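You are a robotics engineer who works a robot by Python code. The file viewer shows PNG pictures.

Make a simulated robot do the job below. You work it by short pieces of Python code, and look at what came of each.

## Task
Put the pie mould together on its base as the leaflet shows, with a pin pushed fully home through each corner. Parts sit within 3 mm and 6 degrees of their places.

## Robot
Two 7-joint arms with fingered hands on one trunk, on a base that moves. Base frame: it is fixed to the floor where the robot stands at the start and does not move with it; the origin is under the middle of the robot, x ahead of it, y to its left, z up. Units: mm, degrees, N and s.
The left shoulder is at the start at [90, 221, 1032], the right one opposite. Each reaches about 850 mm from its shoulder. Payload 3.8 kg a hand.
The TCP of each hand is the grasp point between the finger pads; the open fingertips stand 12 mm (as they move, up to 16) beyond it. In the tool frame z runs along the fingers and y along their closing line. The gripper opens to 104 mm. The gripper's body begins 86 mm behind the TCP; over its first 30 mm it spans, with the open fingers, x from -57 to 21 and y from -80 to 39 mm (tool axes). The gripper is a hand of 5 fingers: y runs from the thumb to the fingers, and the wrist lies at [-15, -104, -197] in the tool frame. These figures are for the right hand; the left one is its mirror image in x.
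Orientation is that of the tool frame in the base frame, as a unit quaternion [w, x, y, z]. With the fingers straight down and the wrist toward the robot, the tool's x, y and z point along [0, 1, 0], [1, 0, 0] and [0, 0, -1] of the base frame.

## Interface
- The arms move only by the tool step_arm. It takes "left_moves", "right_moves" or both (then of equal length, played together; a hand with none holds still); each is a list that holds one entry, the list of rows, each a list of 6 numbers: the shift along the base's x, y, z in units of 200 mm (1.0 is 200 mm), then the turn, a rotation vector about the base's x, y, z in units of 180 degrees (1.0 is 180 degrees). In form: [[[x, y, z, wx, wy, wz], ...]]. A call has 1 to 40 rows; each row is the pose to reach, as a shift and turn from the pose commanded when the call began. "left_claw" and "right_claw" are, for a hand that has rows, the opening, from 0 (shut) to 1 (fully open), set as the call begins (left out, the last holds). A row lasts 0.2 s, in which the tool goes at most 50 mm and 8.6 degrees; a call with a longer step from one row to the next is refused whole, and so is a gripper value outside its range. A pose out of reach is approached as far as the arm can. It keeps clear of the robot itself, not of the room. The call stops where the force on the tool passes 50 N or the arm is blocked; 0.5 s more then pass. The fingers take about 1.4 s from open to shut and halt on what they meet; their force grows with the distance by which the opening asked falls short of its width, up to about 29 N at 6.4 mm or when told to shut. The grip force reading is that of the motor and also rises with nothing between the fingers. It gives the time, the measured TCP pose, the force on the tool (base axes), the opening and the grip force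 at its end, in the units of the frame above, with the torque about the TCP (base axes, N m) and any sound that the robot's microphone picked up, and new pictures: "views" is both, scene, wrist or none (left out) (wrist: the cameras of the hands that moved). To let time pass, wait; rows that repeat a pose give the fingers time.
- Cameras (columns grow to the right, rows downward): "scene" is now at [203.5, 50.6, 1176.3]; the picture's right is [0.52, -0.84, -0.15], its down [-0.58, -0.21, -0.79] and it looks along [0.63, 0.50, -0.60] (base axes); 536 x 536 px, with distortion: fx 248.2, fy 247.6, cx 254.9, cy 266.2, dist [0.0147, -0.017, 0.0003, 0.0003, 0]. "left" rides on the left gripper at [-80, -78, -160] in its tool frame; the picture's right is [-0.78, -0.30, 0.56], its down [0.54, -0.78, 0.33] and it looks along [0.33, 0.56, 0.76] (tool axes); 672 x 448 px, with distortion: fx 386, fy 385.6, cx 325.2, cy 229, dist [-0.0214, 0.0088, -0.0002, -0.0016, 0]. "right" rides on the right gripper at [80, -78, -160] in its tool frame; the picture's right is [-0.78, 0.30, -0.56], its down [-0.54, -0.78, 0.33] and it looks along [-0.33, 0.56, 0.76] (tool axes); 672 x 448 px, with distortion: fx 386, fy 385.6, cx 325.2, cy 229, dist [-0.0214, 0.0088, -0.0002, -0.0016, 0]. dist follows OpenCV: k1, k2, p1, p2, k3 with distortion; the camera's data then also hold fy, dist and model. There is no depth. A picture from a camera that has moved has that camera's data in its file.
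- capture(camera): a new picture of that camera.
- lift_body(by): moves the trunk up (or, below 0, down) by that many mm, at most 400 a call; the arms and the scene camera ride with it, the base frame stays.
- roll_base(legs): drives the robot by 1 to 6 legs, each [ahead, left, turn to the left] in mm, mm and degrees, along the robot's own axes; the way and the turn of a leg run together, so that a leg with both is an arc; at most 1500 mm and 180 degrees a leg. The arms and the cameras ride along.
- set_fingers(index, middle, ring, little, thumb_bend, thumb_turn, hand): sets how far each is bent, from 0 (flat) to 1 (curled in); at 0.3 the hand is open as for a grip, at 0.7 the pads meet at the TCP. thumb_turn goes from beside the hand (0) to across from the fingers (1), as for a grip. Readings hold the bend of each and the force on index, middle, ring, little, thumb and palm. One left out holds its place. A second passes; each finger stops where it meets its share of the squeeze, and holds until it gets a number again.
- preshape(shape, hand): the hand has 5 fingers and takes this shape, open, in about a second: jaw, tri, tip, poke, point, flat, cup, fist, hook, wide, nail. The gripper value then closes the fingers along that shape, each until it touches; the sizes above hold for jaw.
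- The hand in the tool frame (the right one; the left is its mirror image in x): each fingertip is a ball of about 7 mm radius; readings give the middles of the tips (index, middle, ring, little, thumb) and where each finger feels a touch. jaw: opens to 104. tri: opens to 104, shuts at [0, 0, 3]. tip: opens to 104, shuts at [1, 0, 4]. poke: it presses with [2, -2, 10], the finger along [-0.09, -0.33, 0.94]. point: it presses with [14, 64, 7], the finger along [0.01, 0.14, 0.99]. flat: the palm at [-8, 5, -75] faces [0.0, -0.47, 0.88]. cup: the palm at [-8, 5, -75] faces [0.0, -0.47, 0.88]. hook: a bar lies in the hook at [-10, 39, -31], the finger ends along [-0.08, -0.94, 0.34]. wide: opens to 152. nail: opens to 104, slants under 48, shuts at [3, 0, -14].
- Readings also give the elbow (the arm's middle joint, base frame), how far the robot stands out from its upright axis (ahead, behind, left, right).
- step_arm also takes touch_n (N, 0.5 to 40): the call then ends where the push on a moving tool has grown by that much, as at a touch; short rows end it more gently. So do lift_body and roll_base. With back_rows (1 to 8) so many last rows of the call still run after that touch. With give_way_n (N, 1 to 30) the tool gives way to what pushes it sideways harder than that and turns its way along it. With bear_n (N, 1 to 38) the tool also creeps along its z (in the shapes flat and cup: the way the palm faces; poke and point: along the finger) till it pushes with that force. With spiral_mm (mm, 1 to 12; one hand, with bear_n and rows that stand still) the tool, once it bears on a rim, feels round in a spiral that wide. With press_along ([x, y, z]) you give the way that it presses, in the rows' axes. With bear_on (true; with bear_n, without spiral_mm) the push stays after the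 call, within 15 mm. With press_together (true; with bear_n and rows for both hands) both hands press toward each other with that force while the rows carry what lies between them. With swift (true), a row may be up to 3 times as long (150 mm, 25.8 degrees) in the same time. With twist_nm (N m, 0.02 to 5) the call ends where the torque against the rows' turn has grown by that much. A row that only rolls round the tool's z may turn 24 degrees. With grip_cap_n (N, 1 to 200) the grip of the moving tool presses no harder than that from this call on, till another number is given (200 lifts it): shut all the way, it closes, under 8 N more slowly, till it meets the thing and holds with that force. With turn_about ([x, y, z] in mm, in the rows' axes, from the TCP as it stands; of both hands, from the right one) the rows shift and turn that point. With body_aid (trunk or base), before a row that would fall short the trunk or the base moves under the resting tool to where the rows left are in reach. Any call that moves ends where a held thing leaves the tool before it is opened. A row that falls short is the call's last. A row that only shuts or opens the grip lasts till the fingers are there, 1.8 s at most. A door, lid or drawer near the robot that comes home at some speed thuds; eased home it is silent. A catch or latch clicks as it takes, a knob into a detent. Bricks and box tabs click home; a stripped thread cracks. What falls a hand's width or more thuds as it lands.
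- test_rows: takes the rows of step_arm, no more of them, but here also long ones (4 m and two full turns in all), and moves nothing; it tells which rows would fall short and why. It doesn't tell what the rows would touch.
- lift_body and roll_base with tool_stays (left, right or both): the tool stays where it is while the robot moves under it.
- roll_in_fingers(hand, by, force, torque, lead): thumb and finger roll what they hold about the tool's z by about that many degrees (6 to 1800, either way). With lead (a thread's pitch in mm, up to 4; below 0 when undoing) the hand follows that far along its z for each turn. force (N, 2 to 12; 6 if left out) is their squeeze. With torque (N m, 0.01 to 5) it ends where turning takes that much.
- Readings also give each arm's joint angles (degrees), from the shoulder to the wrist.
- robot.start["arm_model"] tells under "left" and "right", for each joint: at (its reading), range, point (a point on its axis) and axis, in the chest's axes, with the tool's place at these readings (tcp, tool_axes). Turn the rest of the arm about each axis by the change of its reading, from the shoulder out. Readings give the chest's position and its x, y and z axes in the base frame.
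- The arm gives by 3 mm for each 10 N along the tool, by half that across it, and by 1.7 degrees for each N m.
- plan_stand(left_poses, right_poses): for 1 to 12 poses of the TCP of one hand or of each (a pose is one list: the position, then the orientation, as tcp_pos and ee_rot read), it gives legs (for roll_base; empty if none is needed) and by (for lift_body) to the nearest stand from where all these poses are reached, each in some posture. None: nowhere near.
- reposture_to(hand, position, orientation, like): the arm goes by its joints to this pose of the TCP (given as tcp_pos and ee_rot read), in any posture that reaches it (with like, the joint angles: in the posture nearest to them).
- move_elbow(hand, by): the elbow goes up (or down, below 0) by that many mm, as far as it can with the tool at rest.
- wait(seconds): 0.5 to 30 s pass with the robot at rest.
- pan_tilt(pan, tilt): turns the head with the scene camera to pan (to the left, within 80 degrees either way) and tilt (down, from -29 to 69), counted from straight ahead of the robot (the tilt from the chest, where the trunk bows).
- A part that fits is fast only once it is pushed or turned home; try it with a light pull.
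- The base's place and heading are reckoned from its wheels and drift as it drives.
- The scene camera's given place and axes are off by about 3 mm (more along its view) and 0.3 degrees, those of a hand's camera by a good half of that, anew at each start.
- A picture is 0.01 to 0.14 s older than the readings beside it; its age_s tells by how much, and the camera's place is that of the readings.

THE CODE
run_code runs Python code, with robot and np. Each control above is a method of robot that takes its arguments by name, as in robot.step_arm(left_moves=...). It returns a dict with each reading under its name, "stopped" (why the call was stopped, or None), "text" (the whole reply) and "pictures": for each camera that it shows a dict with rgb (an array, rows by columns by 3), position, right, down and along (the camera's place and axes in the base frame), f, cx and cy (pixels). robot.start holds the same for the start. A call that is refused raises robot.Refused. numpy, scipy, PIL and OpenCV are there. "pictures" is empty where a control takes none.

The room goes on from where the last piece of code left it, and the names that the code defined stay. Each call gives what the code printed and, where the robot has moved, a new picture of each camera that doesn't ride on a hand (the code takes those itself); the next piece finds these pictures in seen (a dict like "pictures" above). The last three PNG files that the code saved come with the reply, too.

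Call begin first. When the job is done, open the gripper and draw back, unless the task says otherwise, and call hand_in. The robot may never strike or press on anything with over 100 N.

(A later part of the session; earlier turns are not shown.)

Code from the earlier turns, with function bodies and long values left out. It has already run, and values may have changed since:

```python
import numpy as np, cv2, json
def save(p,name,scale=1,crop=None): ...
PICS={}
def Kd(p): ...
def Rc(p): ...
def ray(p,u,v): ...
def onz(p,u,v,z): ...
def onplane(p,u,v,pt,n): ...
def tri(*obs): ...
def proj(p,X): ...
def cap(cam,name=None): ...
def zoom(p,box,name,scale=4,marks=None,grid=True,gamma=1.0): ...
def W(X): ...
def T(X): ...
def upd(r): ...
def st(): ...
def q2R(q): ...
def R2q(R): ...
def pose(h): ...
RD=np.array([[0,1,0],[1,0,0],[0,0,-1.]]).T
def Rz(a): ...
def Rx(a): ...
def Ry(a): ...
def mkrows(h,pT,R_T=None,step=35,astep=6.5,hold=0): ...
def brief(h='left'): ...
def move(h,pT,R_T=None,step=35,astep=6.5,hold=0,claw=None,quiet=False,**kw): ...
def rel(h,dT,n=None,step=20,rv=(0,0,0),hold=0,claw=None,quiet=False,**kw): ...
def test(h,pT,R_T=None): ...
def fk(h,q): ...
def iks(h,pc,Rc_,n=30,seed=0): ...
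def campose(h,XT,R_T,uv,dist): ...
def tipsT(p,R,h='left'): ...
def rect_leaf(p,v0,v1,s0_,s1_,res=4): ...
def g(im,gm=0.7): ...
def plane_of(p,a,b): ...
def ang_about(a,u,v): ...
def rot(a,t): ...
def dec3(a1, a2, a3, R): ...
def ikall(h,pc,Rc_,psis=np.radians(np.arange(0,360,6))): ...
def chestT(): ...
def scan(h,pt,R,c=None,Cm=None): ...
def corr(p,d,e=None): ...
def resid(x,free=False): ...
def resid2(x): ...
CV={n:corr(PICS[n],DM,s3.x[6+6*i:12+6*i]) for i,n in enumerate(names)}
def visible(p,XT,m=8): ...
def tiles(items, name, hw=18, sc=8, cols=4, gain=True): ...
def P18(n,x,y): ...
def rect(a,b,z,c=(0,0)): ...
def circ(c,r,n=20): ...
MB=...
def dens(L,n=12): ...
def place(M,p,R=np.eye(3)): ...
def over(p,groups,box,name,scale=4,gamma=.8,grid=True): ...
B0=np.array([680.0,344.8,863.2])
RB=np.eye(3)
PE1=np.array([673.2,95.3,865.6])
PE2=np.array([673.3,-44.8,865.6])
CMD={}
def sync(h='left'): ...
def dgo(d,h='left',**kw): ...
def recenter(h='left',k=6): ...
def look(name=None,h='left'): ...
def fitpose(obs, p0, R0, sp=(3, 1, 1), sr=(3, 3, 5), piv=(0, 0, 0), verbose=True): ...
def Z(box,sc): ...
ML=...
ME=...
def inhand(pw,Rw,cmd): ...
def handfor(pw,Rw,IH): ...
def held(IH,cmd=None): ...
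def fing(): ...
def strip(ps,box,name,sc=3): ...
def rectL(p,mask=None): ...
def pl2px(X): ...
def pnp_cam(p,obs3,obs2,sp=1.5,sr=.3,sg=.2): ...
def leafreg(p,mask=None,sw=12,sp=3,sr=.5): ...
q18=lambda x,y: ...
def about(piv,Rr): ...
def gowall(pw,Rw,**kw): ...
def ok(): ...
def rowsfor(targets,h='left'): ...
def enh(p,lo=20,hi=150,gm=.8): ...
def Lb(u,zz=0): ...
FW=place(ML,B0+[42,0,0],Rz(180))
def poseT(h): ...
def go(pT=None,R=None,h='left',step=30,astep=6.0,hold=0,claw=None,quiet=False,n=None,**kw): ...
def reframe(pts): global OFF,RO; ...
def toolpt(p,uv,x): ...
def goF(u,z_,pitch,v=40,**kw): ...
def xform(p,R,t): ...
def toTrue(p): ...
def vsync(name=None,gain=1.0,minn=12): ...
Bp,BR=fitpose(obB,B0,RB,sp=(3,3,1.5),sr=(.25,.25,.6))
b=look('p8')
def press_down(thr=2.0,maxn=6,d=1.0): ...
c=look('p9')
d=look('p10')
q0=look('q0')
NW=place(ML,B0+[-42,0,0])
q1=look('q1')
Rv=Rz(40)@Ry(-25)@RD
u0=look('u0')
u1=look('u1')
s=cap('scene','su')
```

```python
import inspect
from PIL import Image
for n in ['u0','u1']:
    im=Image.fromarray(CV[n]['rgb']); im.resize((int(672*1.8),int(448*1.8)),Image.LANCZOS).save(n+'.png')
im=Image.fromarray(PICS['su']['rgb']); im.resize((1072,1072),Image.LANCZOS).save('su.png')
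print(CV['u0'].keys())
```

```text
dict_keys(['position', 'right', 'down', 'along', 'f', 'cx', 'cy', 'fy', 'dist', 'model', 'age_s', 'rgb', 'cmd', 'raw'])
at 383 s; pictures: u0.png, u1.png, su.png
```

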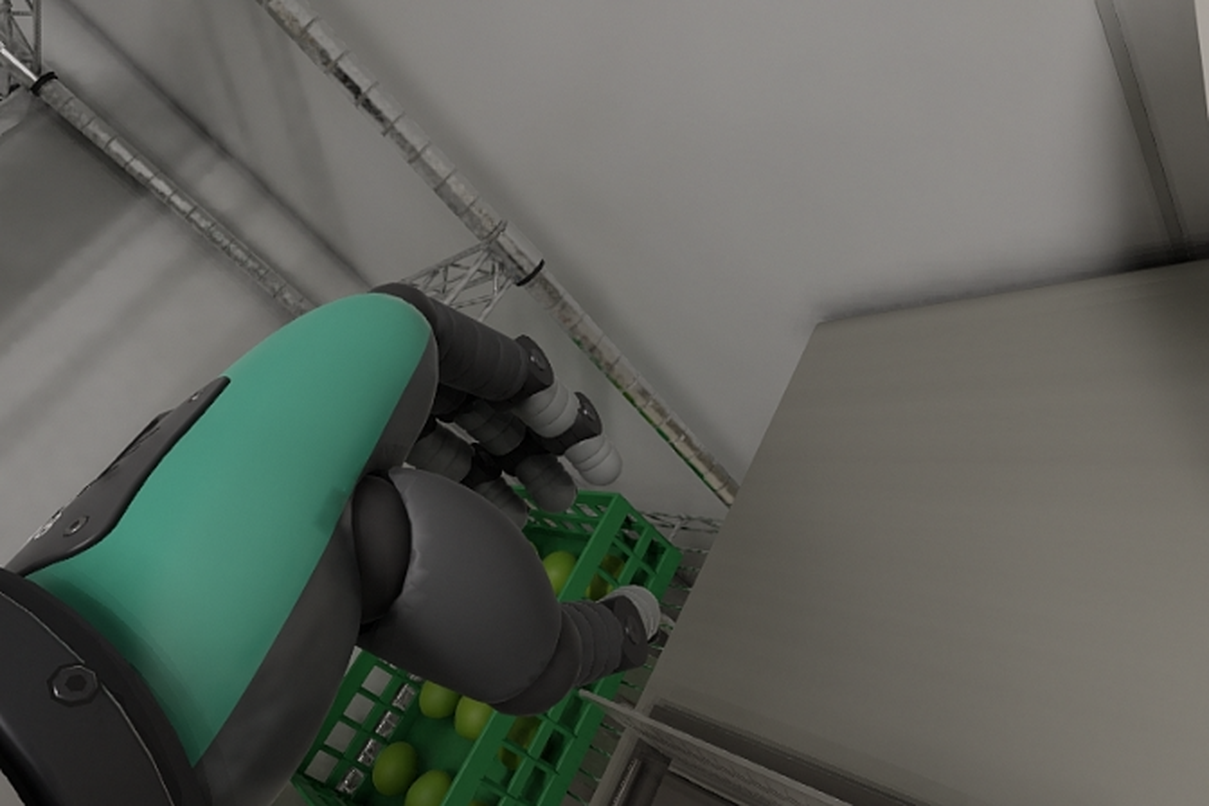

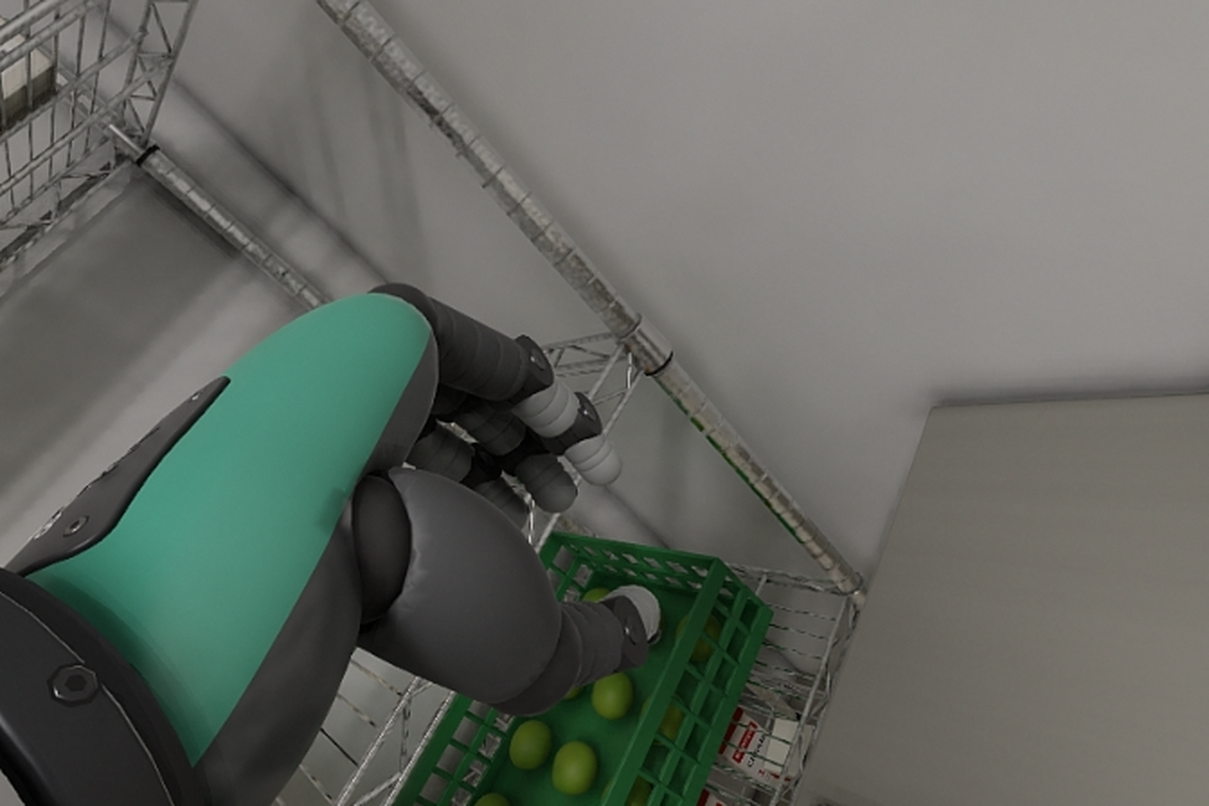

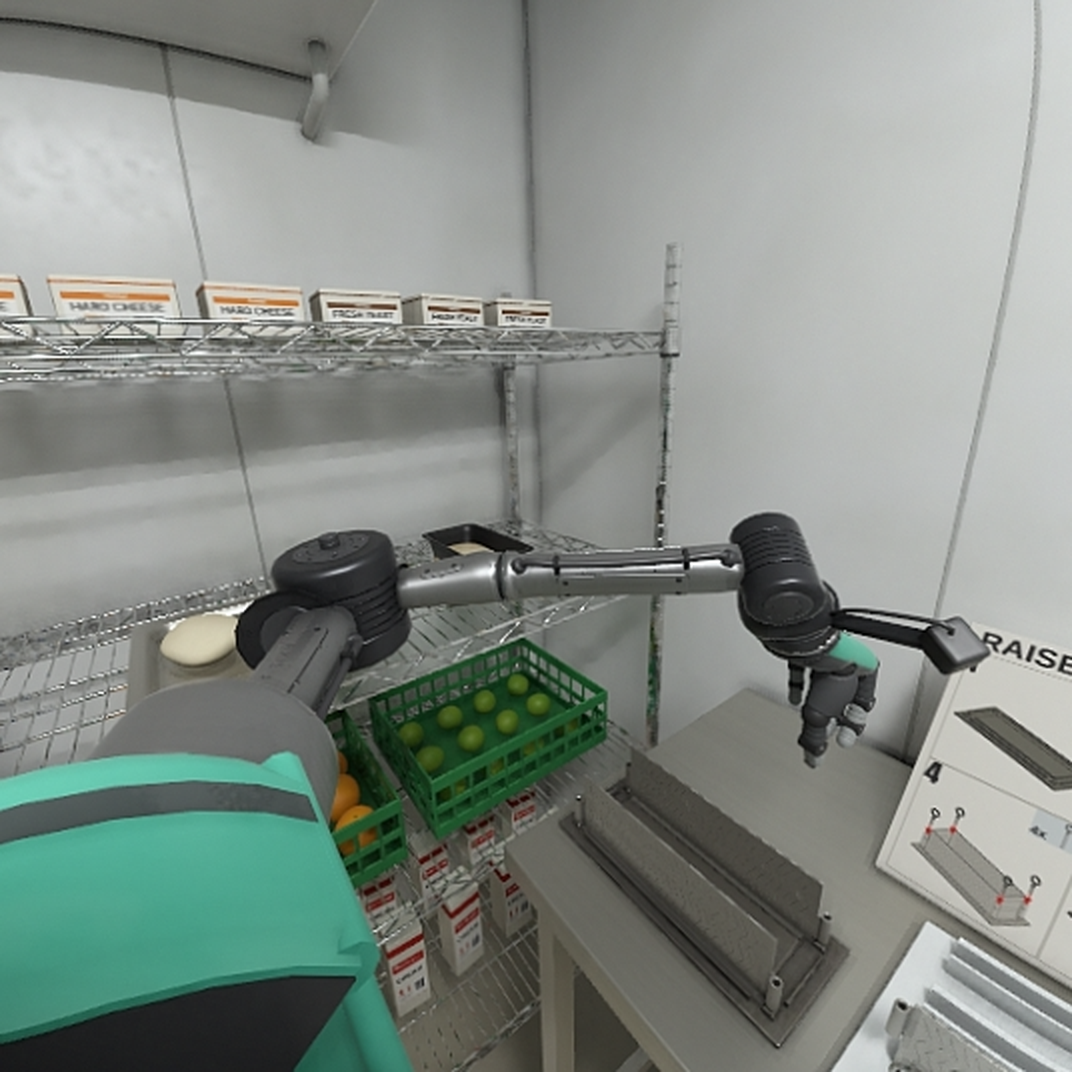

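```python
print(CV['u0']['cmd'],CV['u1']['cmd'])
def t2(a,b): 
    r=tri(a,b); return r
for nm,(a,b) in {'collar bottom':((530,273),(658,365)),'collar top':((503,228),(628,325)),'rear':((44,82),(146,155))}.items():
    r=tri((CV['u0'],a[0]/1.8,a[1]/1.8),(CV['u1'],b[0]/1.8,b[1]/1.8)); print(nm,r, T(r[0]) if isinstance(r,tuple) else T(r))
ps=PICS['su']
for uv in [(672,353),(672,322),(672,243),(657,597),(0,335),(0,318)]:
    print(uv,T(onplane(ps,uv[0]/2,uv[1]/2,W([0,622,0]),W([0,1,0]))))
```

```text
(array([ 740.,  330., 1080.]), array([[-0.6,  0.7,  0.3],
       [ 0.8,  0.6,  0.3],
       [ 0. ,  0.4, -0.9]])) (array([ 740.,  380., 1200.]), array([[-0.6,  0.7,  0.3],
       [ 0.8,  0.6,  0.3],
       [ 0. ,  0.4, -0.9]]))
collar bottom (array([ 751.6,  906.7, 1033.9]), array([0.4, 0.4])) [ 986.1  643.9 1033.9]
collar top (array([ 763.8,  925.8, 1070.1]), array([2.6, 2.6])) [1003.4  658.6 1070.1]
rear (array([ 621.9, 1377.4, 1451.2]), array([1.7, 1.7])) [1001.4 1131.9 1451.2]
(672, 353) [ 973.3  622.  1447.8]
(672, 322) [ 969.9  622.  1492.8]
(672, 243) [ 962.   622.  1600.1]
(657, 597) [ 962.   622.  1033.9]
(0, 335) [ 206.7  622.  1469. ]
(0, 318) [ 209.5  622.  1480.7]
at 383 s; pictures: none, as the robot has not moved
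```

```python
c,Cm=chestT(); print(c,Cm)
am=robot.start['arm_model']['left']; 
print(am if len(str(am))<2500 else list(am))
def show(nm,p,R,c=None):
    o=scan('left',p,R,c=c)
    print(nm,len(o))
    for a in sorted(o,key=lambda a:-a[0] if np.isscalar(a[0]) else 0)[:4]: print('   ',np.round(a[0],1),np.round(a[1],0),np.round(a[2]))
for dz in (0,100):
    cc=c+[0,0,dz]
    show('pick',(673,82,932),Rz(-6)@RD,cc)
    show('right',(693,223,929),Rz(84)@RD,cc)
    show('right up',(693,223,1030),Rz(84)@RD,cc)
    show('left-90',(667,467,929),Rz(-96)@RD,cc)
    show('left-90 up',(667,467,1030),Rz(-96)@RD,cc)
    show('left+90',(693,467,929),Rz(84)@RD,cc)
```

```text
[ 195.9   14.2 1238.5] [[ 1.  -0.   0.1]
 [ 0.   1.   0. ]
 [-0.1  0.   1. ]]
{'at': [29.8, 88.5, 49.44, 110.47, 98.27, -114.6, 21.34], 'range': [[-66.0, 170.0], [-23.0, 147.0], [-147.0, 147.0], [2.0, 144.0], [-164.0, 164.0], [-115.0, 115.0], [-172.0, 172.0]], 'point': [[39.6, 151.9, 0.2], [39.6, 221.0, 0.2], [40.8, 308.5, -1.8], [48.9, 513.5, 22.7], [69.1, 506.6, 129.6], [107.1, 432.8, 336.6], [151.2, 432.8, 303.8]], 'axis': [[0.0, -1.0, -0.0001], [0.8676, 0.0, 0.4972], [-0.013, -0.9997, 0.0225], [0.9824, -0.0169, -0.1863], [-0.1703, 0.3311, -0.9281], [-0.2178, -0.9312, -0.2922], [-0.8029, 0.0007, 0.5961]], 'slides': [False, False, False, False, False, False, False], 'tcp': [263.0, 417.7, 176.9], 'tool_axes': [[0.0009, 1.0, 0.0], [0.9593, -0.0009, 0.2825], [0.2825, -0.0003, -0.9593]]}
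pick 45
    26.8 [ 63.  42. -77. 117.  33. -78.  69.] [ 442.  411. 1125.]
    26.8 [ 71.  43. -85. 117.  36. -75.  73.] [ 451.  414. 1149.]
    26.8 [ 78.  43. -92. 117.  38. -72.  77.] [ 459.  414. 1173.]
    26.8 [  85.   43. -100.  117.   40.  -69.   81.] [ 466.  412. 1198.]
right 26
    21.9 [ 107.   29. -125.   96. -101.   92.  -31.] [ 498.  357. 1281.]
    21.9 [ 107.   29. -125.   96.   79.  -92.  149.] [ 498.  357. 1281.]
    18.7 [ 102.   32. -119.   96. -105.   96.  -32.] [ 496.  367. 1262.]
    18.7 [ 102.   32. -119.   96.   75.  -96.  148.] [ 496.  367. 1262.]
right up 16
    19.1 [ 122.   30. -127.   99.  -90.   96.  -36.] [ 476.  360. 1349.]
    19.1 [ 122.   30. -127.   99.   90.  -96.  144.] [ 476.  360. 1349.]
    14.8 [ 117.   32. -121.   99.  -94.  100.  -36.] [ 478.  371. 1329.]
    14.8 [ 117.   32. -121.   99.   86. -100.  144.] [ 478.  371. 1329.]
left-90 64
    29.6 [  96.   63. -117.   55.  -39.   84.   65.] [ 392.  483. 1230.]
    29.4 [  90.   64. -107.   55.  -44.   86.   67.] [ 388.  485. 1218.]
    28.1 [  90.   64. -107.   55.  136.  -86. -113.] [ 388.  485. 1218.]
    27.5 [ 83.  64. -96.  55. -50.  88.  69.] [ 385.  486. 1207.]
left-90 up 58
    23.0 [ 112.   66. -122.   60.  -40.   92.   73.] [ 376.  491. 1268.]
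    23.0 [ 112.   66. -122.   60.  140.  -92. -107.] [ 376.  491. 1268.]
    21.0 [ 105.   67. -110.   60.  -46.   94.   75.] [ 374.  493. 1255.]
    21.0 [ 105.   67. -110.   60.  134.  -94. -105.] [ 374.  493. 1255.]
left+90 67
    26.5 [ 103.   64. -121.   95. -121.   85.  -59.] [ 386.  486. 1247.]
    26.5 [ 103.   64. -121.   95.   59.  -85.  121.] [ 386.  486. 1247.]
    26.1 [  93.   66. -108.   95. -125.   89.  -61.] [ 380.  490. 1227.]
    26.1 [  93.   66. -108.   95.   55.  -89.  119.] [ 380.  490. 1227.]
pick 40
    36.3 [ 37.  35. -62. 108.  15. -72.  58.] [ 388.  381. 1133.]
    36.3 [ 43.  37. -69. 108.  17. -71.  63.] [ 402.  390. 1151.]
    36.3 [ 49.  39. -76. 108.  20. -69.  67.] [ 416.  395. 1170.]
    36.3 [ 55.  40. -83. 108.  22. -67.  72.] [ 429.  399. 1189.]
right 49
    25.1 [  90.   27. -122.   86. -111.   88.  -29.] [ 506.  344. 1307.]
    23.2 [  86.   29. -116.   86. -116.   92.  -31.] [ 500.  352. 1290.]
    22.7 [  86.   29. -116.   86.   64.  -92.  149.] [ 500.  352. 1290.]
    21.2 [  90.   27. -122.   86.   69.  -88.  151.] [ 506.  344. 1307.]
right up 24
    21.8 [ 107.   29. -125.   96. -100.   92.  -31.] [ 498.  357. 1382.]
    21.8 [ 107.   29. -125.   96.   80.  -92.  149.] [ 498.  357. 1382.]
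    18.7 [ 102.   32. -119.   96. -105.   96.  -32.] [ 496.  367. 1363.]
    18.7 [ 102.   32. -119.   96.   75.  -96.  148.] [ 496.  367. 1363.]
left-90 91
    33.8 [  76.   53. -107.   39.  -38.   81.   55.] [ 420.  453. 1269.]
    32.6 [ 72.  54. -98.  39. -43.  82.  57.] [ 416.  454. 1262.]
    32.0 [  79.   53. -115.   39.  -32.   80.   54.] [ 424.  452. 1275.]
    31.2 [ 69.  54. -90.  39. -49.  84.  58.] [ 412.  455. 1255.]
left-90 up 64
    29.3 [  90.   64. -107.   55.  -44.   86.   67.] [ 388.  485. 1319.]
    29.3 [  96.   63. -118.   55.  -38.   84.   65.] [ 392.  483. 1330.]
    28.0 [  90.   64. -107.   55.  136.  -86. -113.] [ 388.  485. 1319.]
    27.4 [ 83.  64. -96.  55. -50.  88.  69.] [ 384.  486. 1307.]
left+90 63
    34.7 [  84.   59. -112.   85. -128.   78.  -55.] [ 406.  471. 1296.]
    34.7 [  84.   59. -112.   85.   52.  -78.  125.] [ 406.  471. 1296.]
    34.5 [  76.   60. -101.   85.   48.  -80.  123.] [ 396.  474. 1279.]
    32.1 [  76.   60. -101.   85. -132.   80.  -57.] [ 396.  474. 1279.]
at 383 s; pictures: none, as the robot has not moved
```

```python
r=upd(robot.lift_body(by=80)); sync(); brief(); print(chestT())
upd(robot.pan_tilt(pan=20,tilt=45))
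RG=Rz(-6)@RD
go((675.5,82,1060),RG,claw=0.3,hold=2)
p=vsync('v0'); print(CMD)
Image.fromarray(p['rgb']).resize((1210,806),Image.LANCZOS).save('v0.png')
```

```text
left pT [ 739.8  250.7 1159.1] ypr [ 0.5 -0.1 -0. ] F [-0.  -0.1  0.2] M [-19.   6.  10.] w 30.0 gf 0.2 elbowT [ 393.3  463.7 1254.6] q [66.1, 56.3, -53.2, 107.3, 55.6, -81.7, 42.9] stopped: None
(array([ 181.3,   13.9, 1316.4]), array([[ 1., -0.,  0.],
       [ 0.,  1., -0.],
       [-0.,  0.,  1.]]))
left pT [ 674.7   82.  1061.9] ypr [-6.   0.2  0. ] F [-0.4 -0.1 -0.7] M [ 10.  -3. -10.] w 30.0 gf 0.0 elbowT [ 436.7  398.4 1194.3] q [58.1, 39.1, -64.8, 116.5, 36.3, -85.5, 60.5] stopped: None
    err [-0.85, -0.03, 1.95, 0.04, 0.19, -0.01] meanF [-0.1 -0.2 -0.1]
leafreg n 32 rms 0.08 cam [0.29, 0.35, 1.46, 0.05, 0.08, -0.09] tcp [0.19, 0.35, 1.41, 0.05, 0.08, -0.09]
{'left': (array([ 675.7,   82.3, 1061.4]), array([[ 0.1,  1. , -0. ],
       [ 1. , -0.1,  0. ],
       [ 0. , -0. , -1. ]]))}
at 388 s; pictures: scene, v0.png
```

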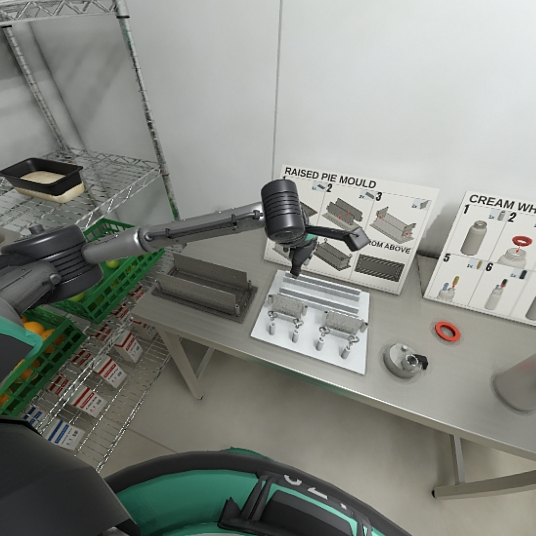

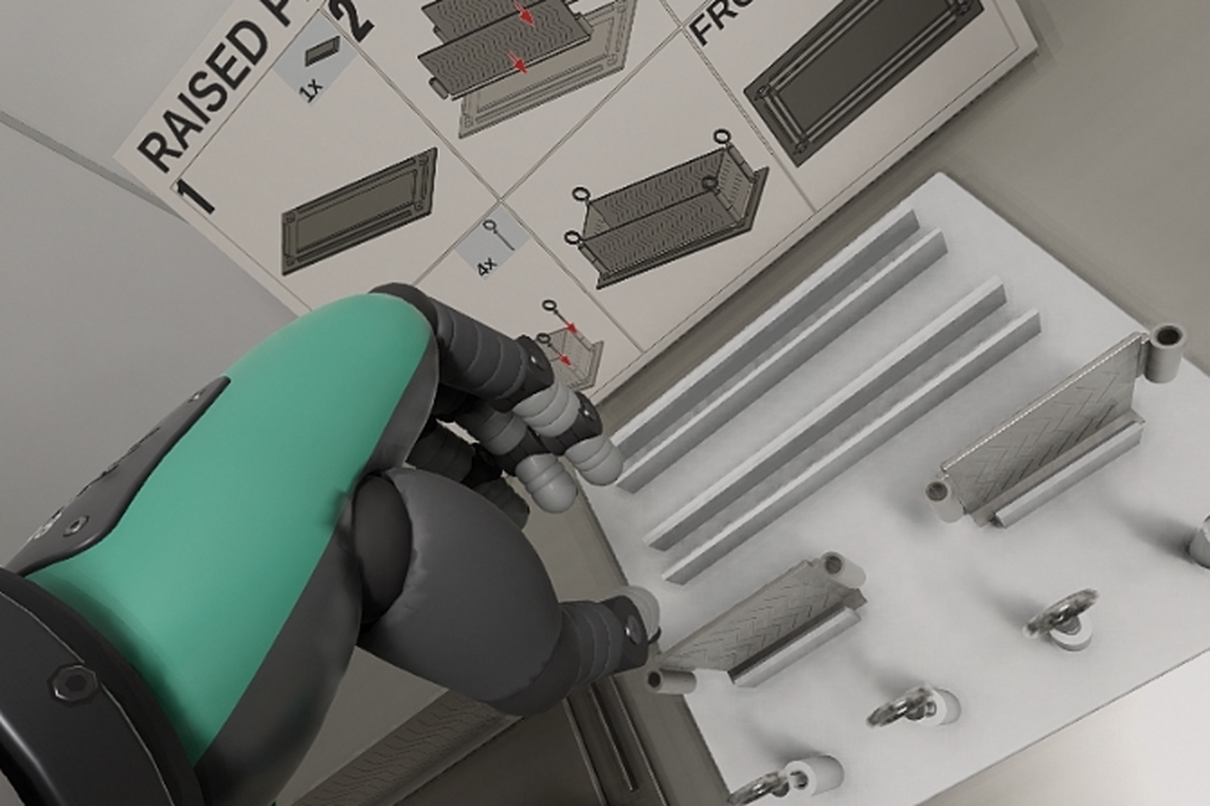

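```python
print(PE1,PE2)
go((675.5,82,985),RG,hold=2)
p=vsync('v1'); print(CMD)
Image.fromarray(p['rgb']).resize((1210,806),Image.LANCZOS).save('v1.png')
pts=proj(p,W(np.vstack(place(ME,PE1)))); b=[pts[:,0].min()-15,pts[:,1].min()-15,pts[:,0].max()+15,min(448,pts[:,1].max()+15)]; b=[int(x) for x in b]; print(b)
over(p,[place(ME,PE1)],b,'o.png',scale=6)
```

```text
[673.2  95.3 865.6] [673.3 -44.8 865.6]
left pT [674.6  82.1 984. ] ypr [-6.   0.2  0. ] F [-0.3  0.1  0. ] M [ 13.   7. -20.] w 30.0 gf 0.0 elbowT [ 421.4  398.8 1171. ] q [51.8, 39.3, -70.3, 112.1, 28.0, -76.5, 62.8] stopped: None
    err [-0.86, 0.07, -0.95, 0.04, 0.19, -0.01] meanF [ 0.1 -0.2 -0.2]
leafreg n 20 rms 0.10 cam [-0.55, 0.72, -1.14, 0.0, 0.11, -0.18] tcp [-0.64, 0.46, -1.3, 0.0, 0.11, -0.18]
{'left': (array([674.9,  82.5, 983.7]), array([[ 0.1,  1. , -0. ],
       [ 1. , -0.1,  0. ],
       [-0. , -0. , -1. ]]))}
[281, 265, 469, 392]
at 389 s; pictures: scene, v1.png, o.png
```

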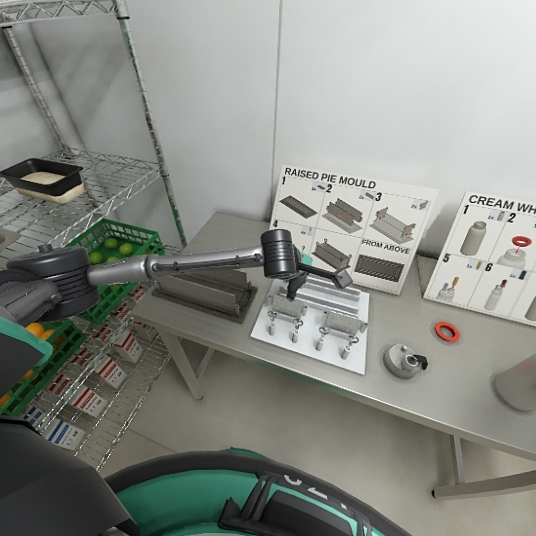

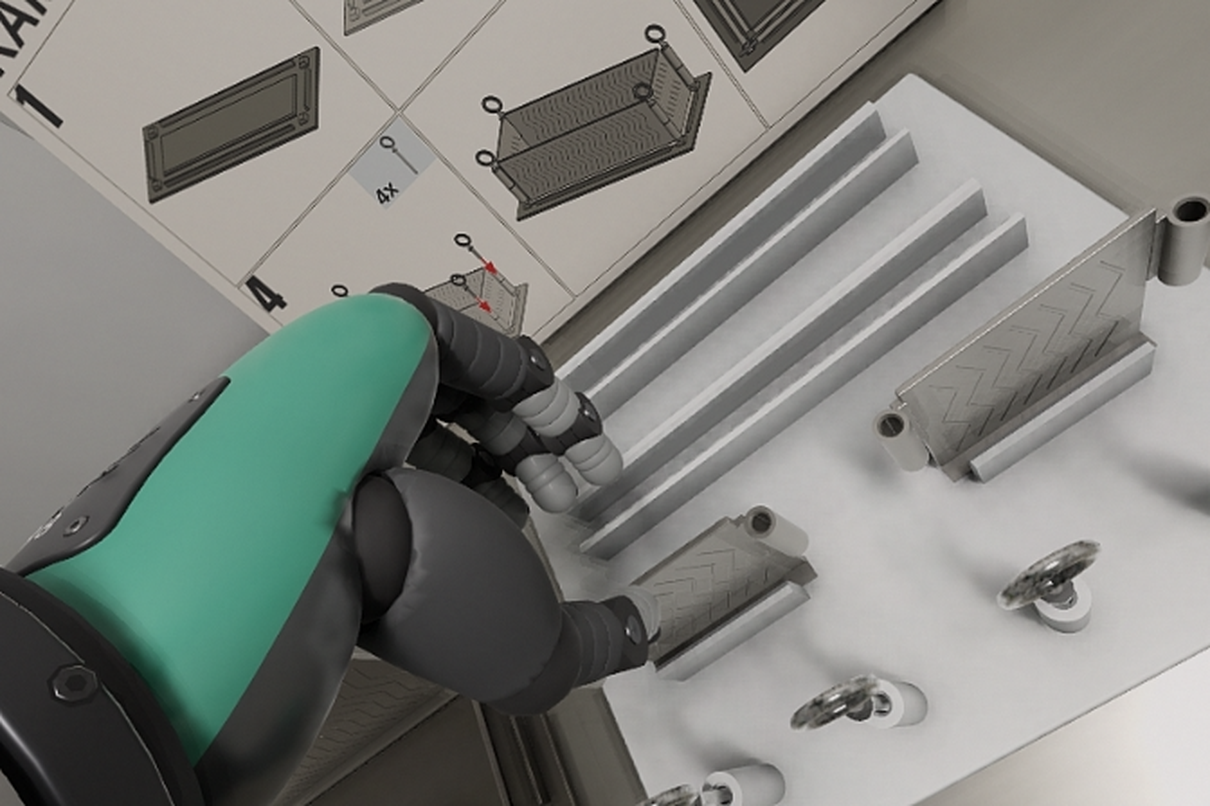

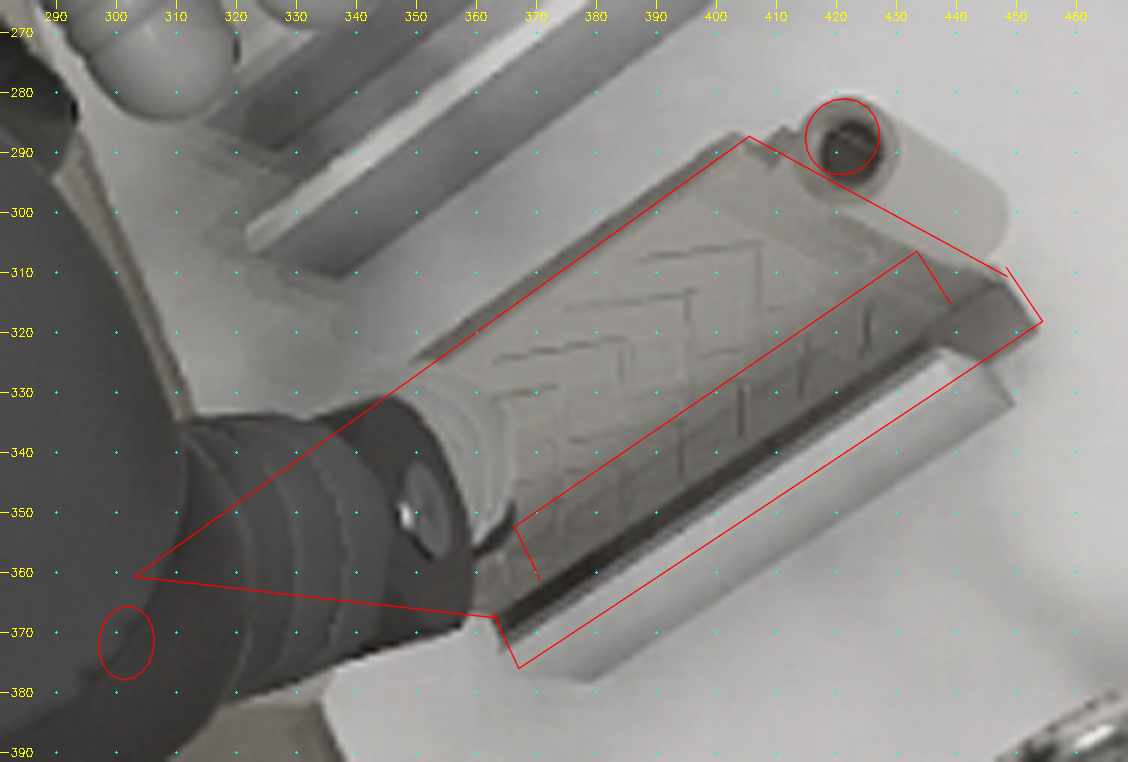

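```python
go((675.3,78.5,965),RG,hold=1,touch_n=4,quiet=True)
r=go((675.3,78.5,925.6),RG,hold=2,touch_n=3); fing()
p=look('v2')
Image.fromarray(p['rgb']).resize((1210,806),Image.LANCZOS).save('v2.png')
```

```text
left pT [675.3  76.1 927.9] ypr [-6.   0.1  0.1] F [ 0.1 -0.3 -0.4] M [  3.  10. -10.] w 30.0 gf 0.0 elbowT [ 407.8  385.9 1150.1] q [47.3, 36.8, -73.0, 106.0, 21.8, -70.5, 64.2] stopped: None
    err [-0.02, -2.38, 2.35, 0.1, 0.1, -0.01] meanF [ 0.1  0.2 -0.1]
   tips [[-6.1, 23.2, 3.9], [10.8, 23.0, 3.8], [27.7, 23.7, 0.1], [42.9, 24.1, -11.6], [0.1, -23.5, 2.5]] F [0.0, 0.0, 0.0, 0.1, 0.0, 0.0] w 30.0 bend [0.58, 0.58, 0.58, 0.58, 0.58, 1.0]
at 392 s; pictures: scene, v2.png
```

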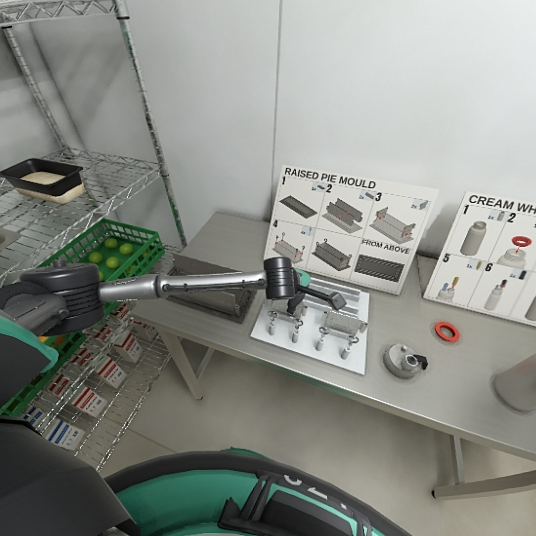

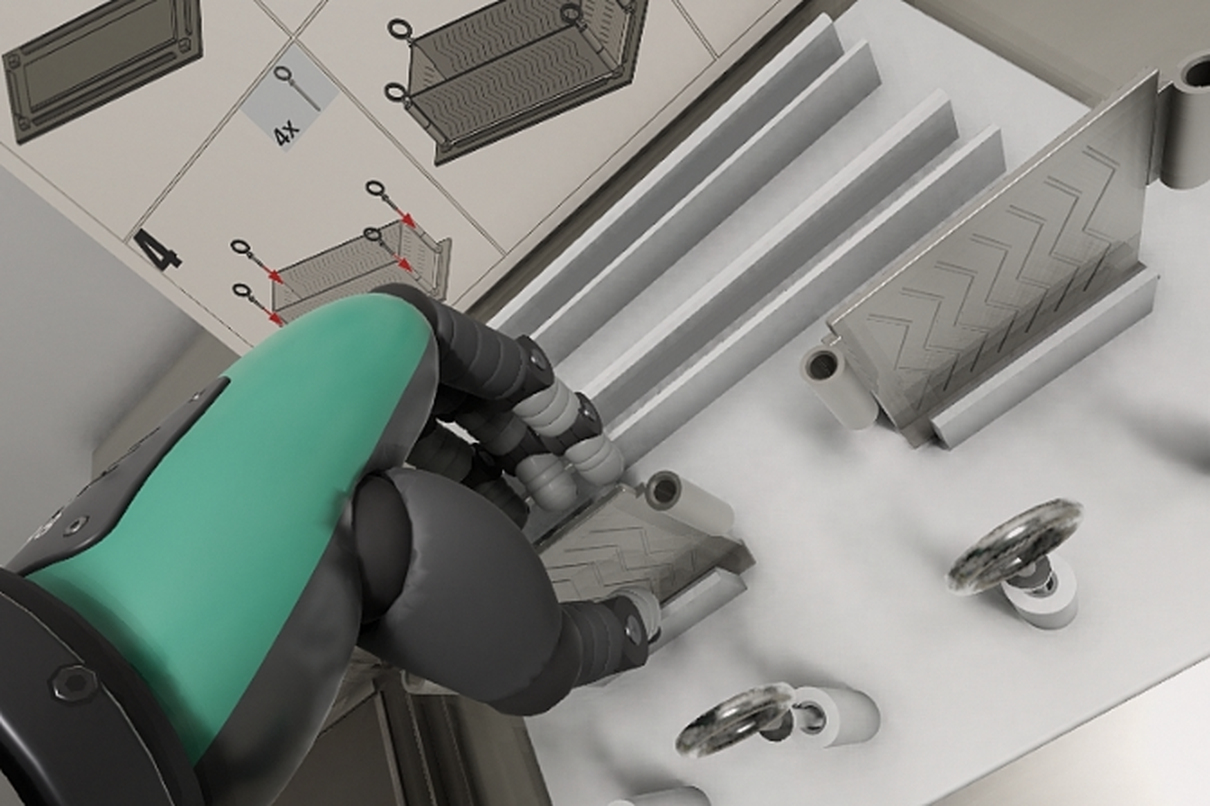

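```python
p=vsync('v2',gain=0); print(CMD)
box=[270,230,430,400]
over(CV['v2'],[place(ME,PE1)],box,'o.png',scale=6)
```

```text
leafreg n 14 rms 0.09 cam [1.08, -2.61, 2.12, 0.18, 0.18, 0.03] tcp [0.52, -2.06, 2.06, 0.18, 0.18, 0.03]
{'left': (array([675.3,  78.5, 925.6]), array([[ 0.1,  1. ,  0. ],
       [ 1. , -0.1,  0. ],
       [ 0. ,  0. , -1. ]]))}
at 392 s; pictures: o.png
```

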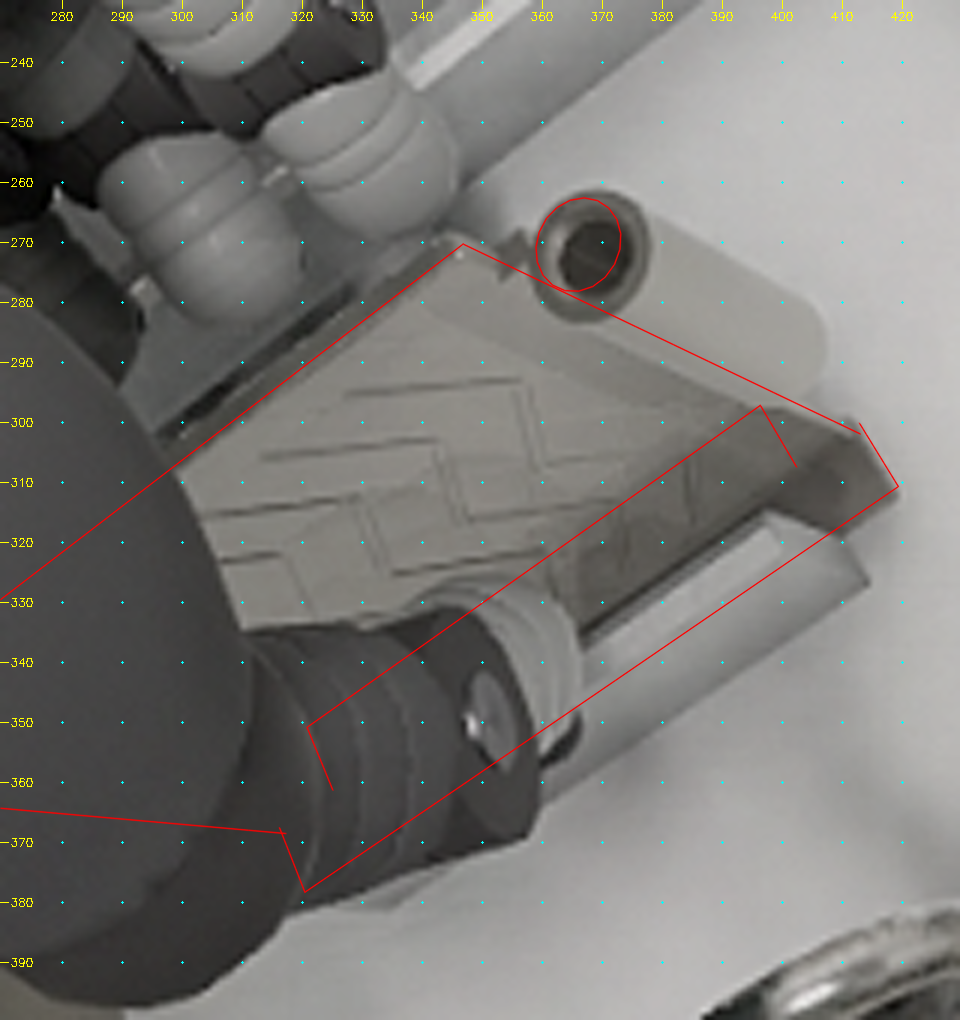

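```python
p=vsync('v2'); 
go((675.3,78.5,925.6),RG,hold=2,touch_n=4)
r=go(hold=8,claw=0.0,grip_cap_n=9); fing()
upd(robot.wait(seconds=1.0)); fing(); brief()
p=vsync('v3',gain=0); print(CMD)
over(CV['v3'],[place(ME,PE1)],box,'o.png',scale=6)
```

```text
leafreg n 14 rms 0.09 cam [1.06, -2.61, 2.12, 0.18, 0.18, 0.03] tcp [0.5, -2.07, 2.06, 0.18, 0.18, 0.03]
left pT [676.1  79.6 923.4] ypr [-5.9 -0.  -0.4] F [1.1 0.5 0.4] M [13.  7. 10.] w 30.0 gf 0.1 elbowT [ 408.   387.9 1149.8] q [46.7, 37.5, -72.9, 106.2, 21.5, -69.4, 64.5] stopped: None
    err [0.84, 1.12, -2.15, -0.41, 0.04, 0.08] meanF [-0.6  0.2  0.3]
left pT [676.2  79.7 923.6] ypr [-5.9 -0.  -0.4] F [-0.1  0.3  0.3] M [ 18.  26. -10.] w 0.1 gf 9.0 elbowT [ 408.   387.9 1149.8] q [46.7, 37.5, -72.9, 106.2, 21.5, -69.5, 64.5] stopped: None
    err [0.87, 1.21, -1.95, -0.41, 0.04, 0.08] meanF [0.  0.1 0.1]
   tips [[-7.6, 4.3, 4.7], [10.5, 4.8, 1.6], [27.3, 0.5, 0.9], [43.4, 2.4, -11.9], [0.0, -9.2, 2.6]] F [6.9, 0.3, 2.3, 0.1, 9.5, 0.0] w 0.1 bend [0.69, 0.71, 0.71, 0.72, 0.69, 1.0]
   tips [[-7.6, 4.3, 4.7], [10.5, 4.8, 1.6], [27.0, 1.0, 0.6], [43.4, 2.4, -11.9], [0.0, -9.2, 2.6]] F [7.0, 0.2, 2.6, 0.0, 9.7, 0.1] w 0.1 bend [0.69, 0.71, 0.71, 0.72, 0.69, 1.0]
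left pT [676.2  79.5 923.6] ypr [-5.9 -0.  -0.4] F [-0.8 -0.2  0.1] M [ 31.  32. -10.] w 0.1 gf 8.7 elbowT [ 408.   387.9 1149.8] q [46.7, 37.5, -72.9, 106.2, 21.5, -69.5, 64.5] stopped: None
leafreg n 14 rms 0.09 cam [0.37, 0.69, 0.13, -0.3, 0.09, 0.1] tcp [-0.0, -0.01, -0.39, -0.3, 0.09, 0.1]
{'left': (array([675.3,  78.5, 925.6]), array([[ 0.1,  1. ,  0. ],
       [ 1. , -0.1,  0. ],
       [ 0. ,  0. , -1. ]]))}
at 397 s; pictures: scene, o.png
```

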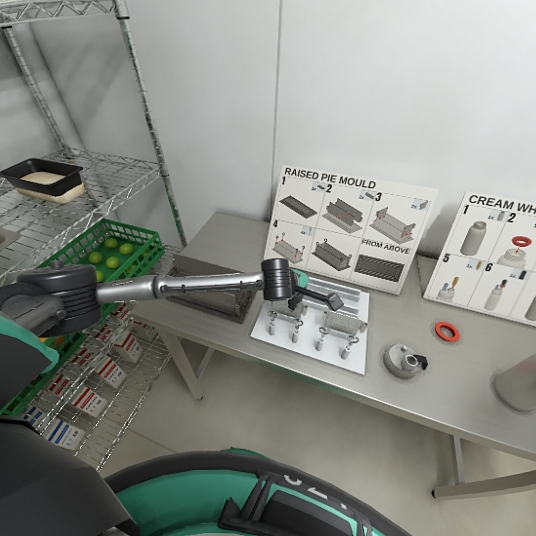

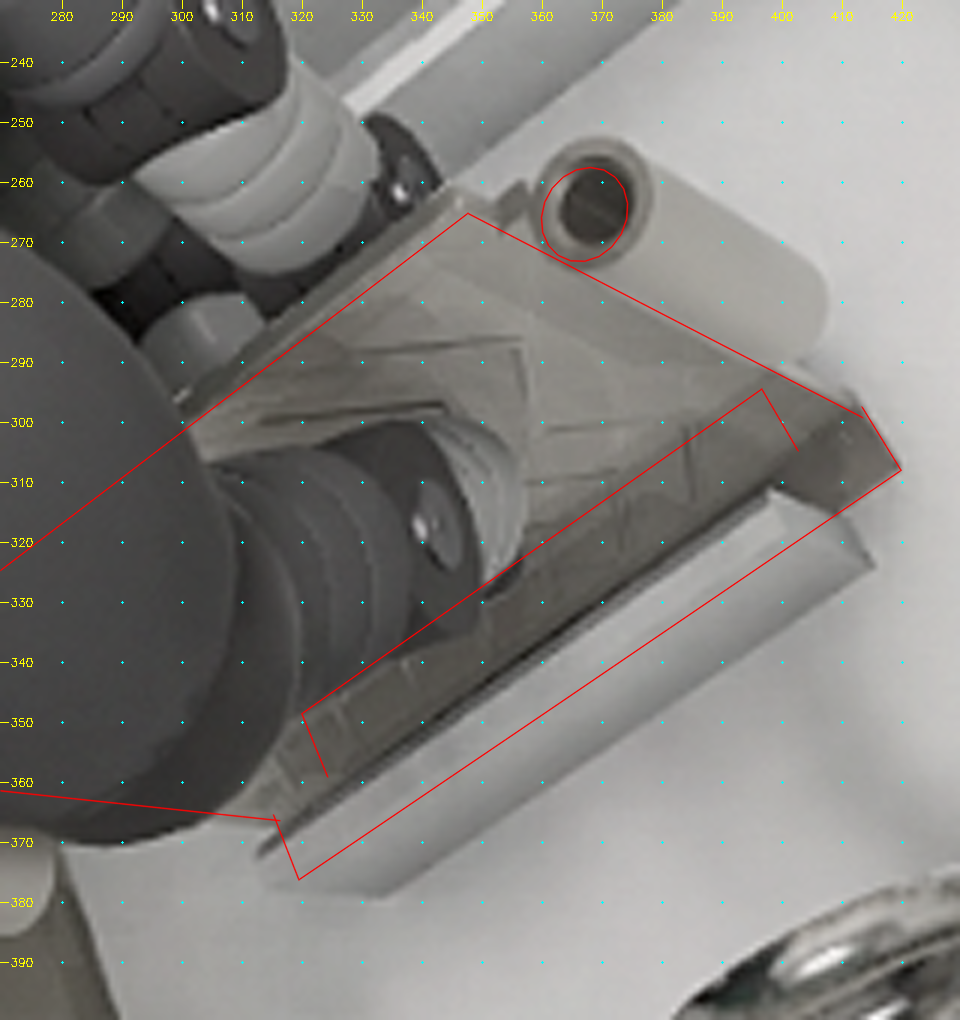

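```python
dgo((0,0,8),n=2,hold=2); fing(); a=look('v4')
upd(robot.wait(seconds=4)); fing(); b=look('v5')
strip([a,b],[290,240,430,390],'s.png',sc=5)
```

```text
left pT [675.6  78.8 932.4] ypr [-5.9 -0.  -0.4] F [0.9 0.6 0. ] M [-17.  47.  10.] w 0.1 gf 8.5 elbowT [ 405.6  392.7 1153.5] q [47.2, 37.7, -72.3, 107.1, 22.3, -70.4, 64.1] stopped: None
    err [0.3, 0.34, -1.15, -0.41, 0.04, 0.08] meanF [-0.1 -0.2 -0.8]
   tips [[-7.6, 4.3, 4.7], [10.5, 4.8, 1.6], [27.0, 1.0, 0.6], [43.4, 2.4, -11.9], [0.0, -9.2, 2.6]] F [7.0, 0.2, 2.5, 0.0, 9.6, 0.1] w 0.1 bend [0.69, 0.71, 0.71, 0.72, 0.69, 1.0]
   tips [[-7.6, 4.3, 4.7], [10.5, 4.8, 1.6], [28.2, 1.1, 0.4], [43.4, 2.4, -11.9], [0.0, -9.2, 2.6]] F [7.1, 0.3, 2.1, 0.0, 9.4, 0.1] w 0.1 bend [0.67, 0.71, 0.71, 0.72, 0.7, 1.0]
at 402 s; pictures: scene, s.png
```

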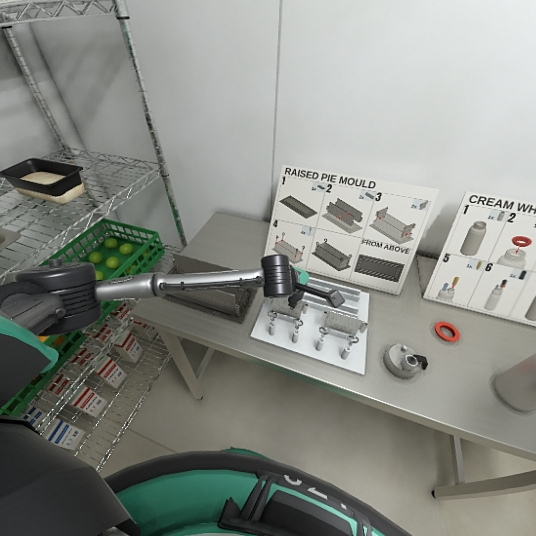

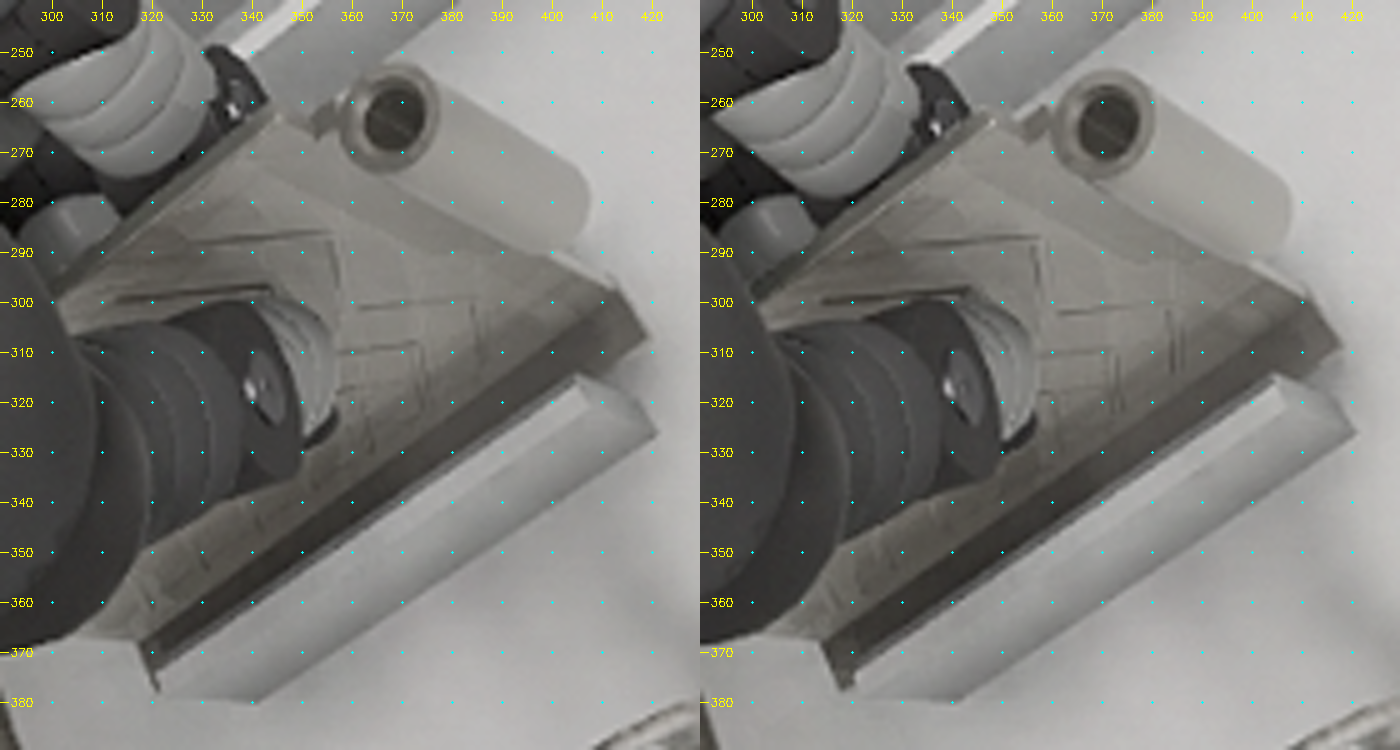

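```python
dgo((0,0,20),n=3,hold=2); fing(); a=look('v6')
upd(robot.wait(seconds=5)); fing(); b=look('v7')
upd(robot.wait(seconds=5)); fing(); c=look('v8')
strip([a,b,c],[300,240,430,390],'s.png',sc=4)
```

```text
left pT [675.6  78.7 953.8] ypr [-5.9 -0.2 -0.4] F [-0.6  0.2 -0.3] M [  4. -22.  20.] w 0.1 gf 8.7 elbowT [ 411.2  397.5 1164.7] q [49.6, 38.6, -72.1, 109.5, 24.8, -72.7, 64.0] stopped: None
    err [0.25, 0.15, 0.25, -0.44, -0.12, 0.08] meanF [-0.1 -0.2 -0.9]
   tips [[-7.6, 4.3, 4.7], [10.5, 4.8, 1.6], [28.2, 1.1, 0.4], [43.4, 2.4, -11.9], [0.0, -9.2, 2.6]] F [6.9, 0.4, 2.1, 0.0, 9.5, 0.0] w 0.1 bend [0.67, 0.71, 0.71, 0.72, 0.7, 1.0]
   tips [[-7.6, 4.3, 4.7], [10.5, 4.8, 1.6], [28.2, 1.1, 0.4], [43.4, 2.4, -11.9], [0.0, -9.2, 2.6]] F [7.0, 0.3, 2.1, 0.0, 9.4, 0.0] w 0.1 bend [0.67, 0.71, 0.71, 0.72, 0.7, 1.0]
   tips [[-7.6, 4.3, 4.7], [10.5, 4.8, 1.6], [26.6, 2.5, -0.4], [43.4, 2.4, -11.9], [0.0, -9.2, 2.6]] F [6.8, 0.5, 1.8, 0.1, 9.3, 0.0] w 0.1 bend [0.67, 0.71, 0.71, 0.72, 0.7, 1.0]
at 413 s; pictures: scene, s.png
```

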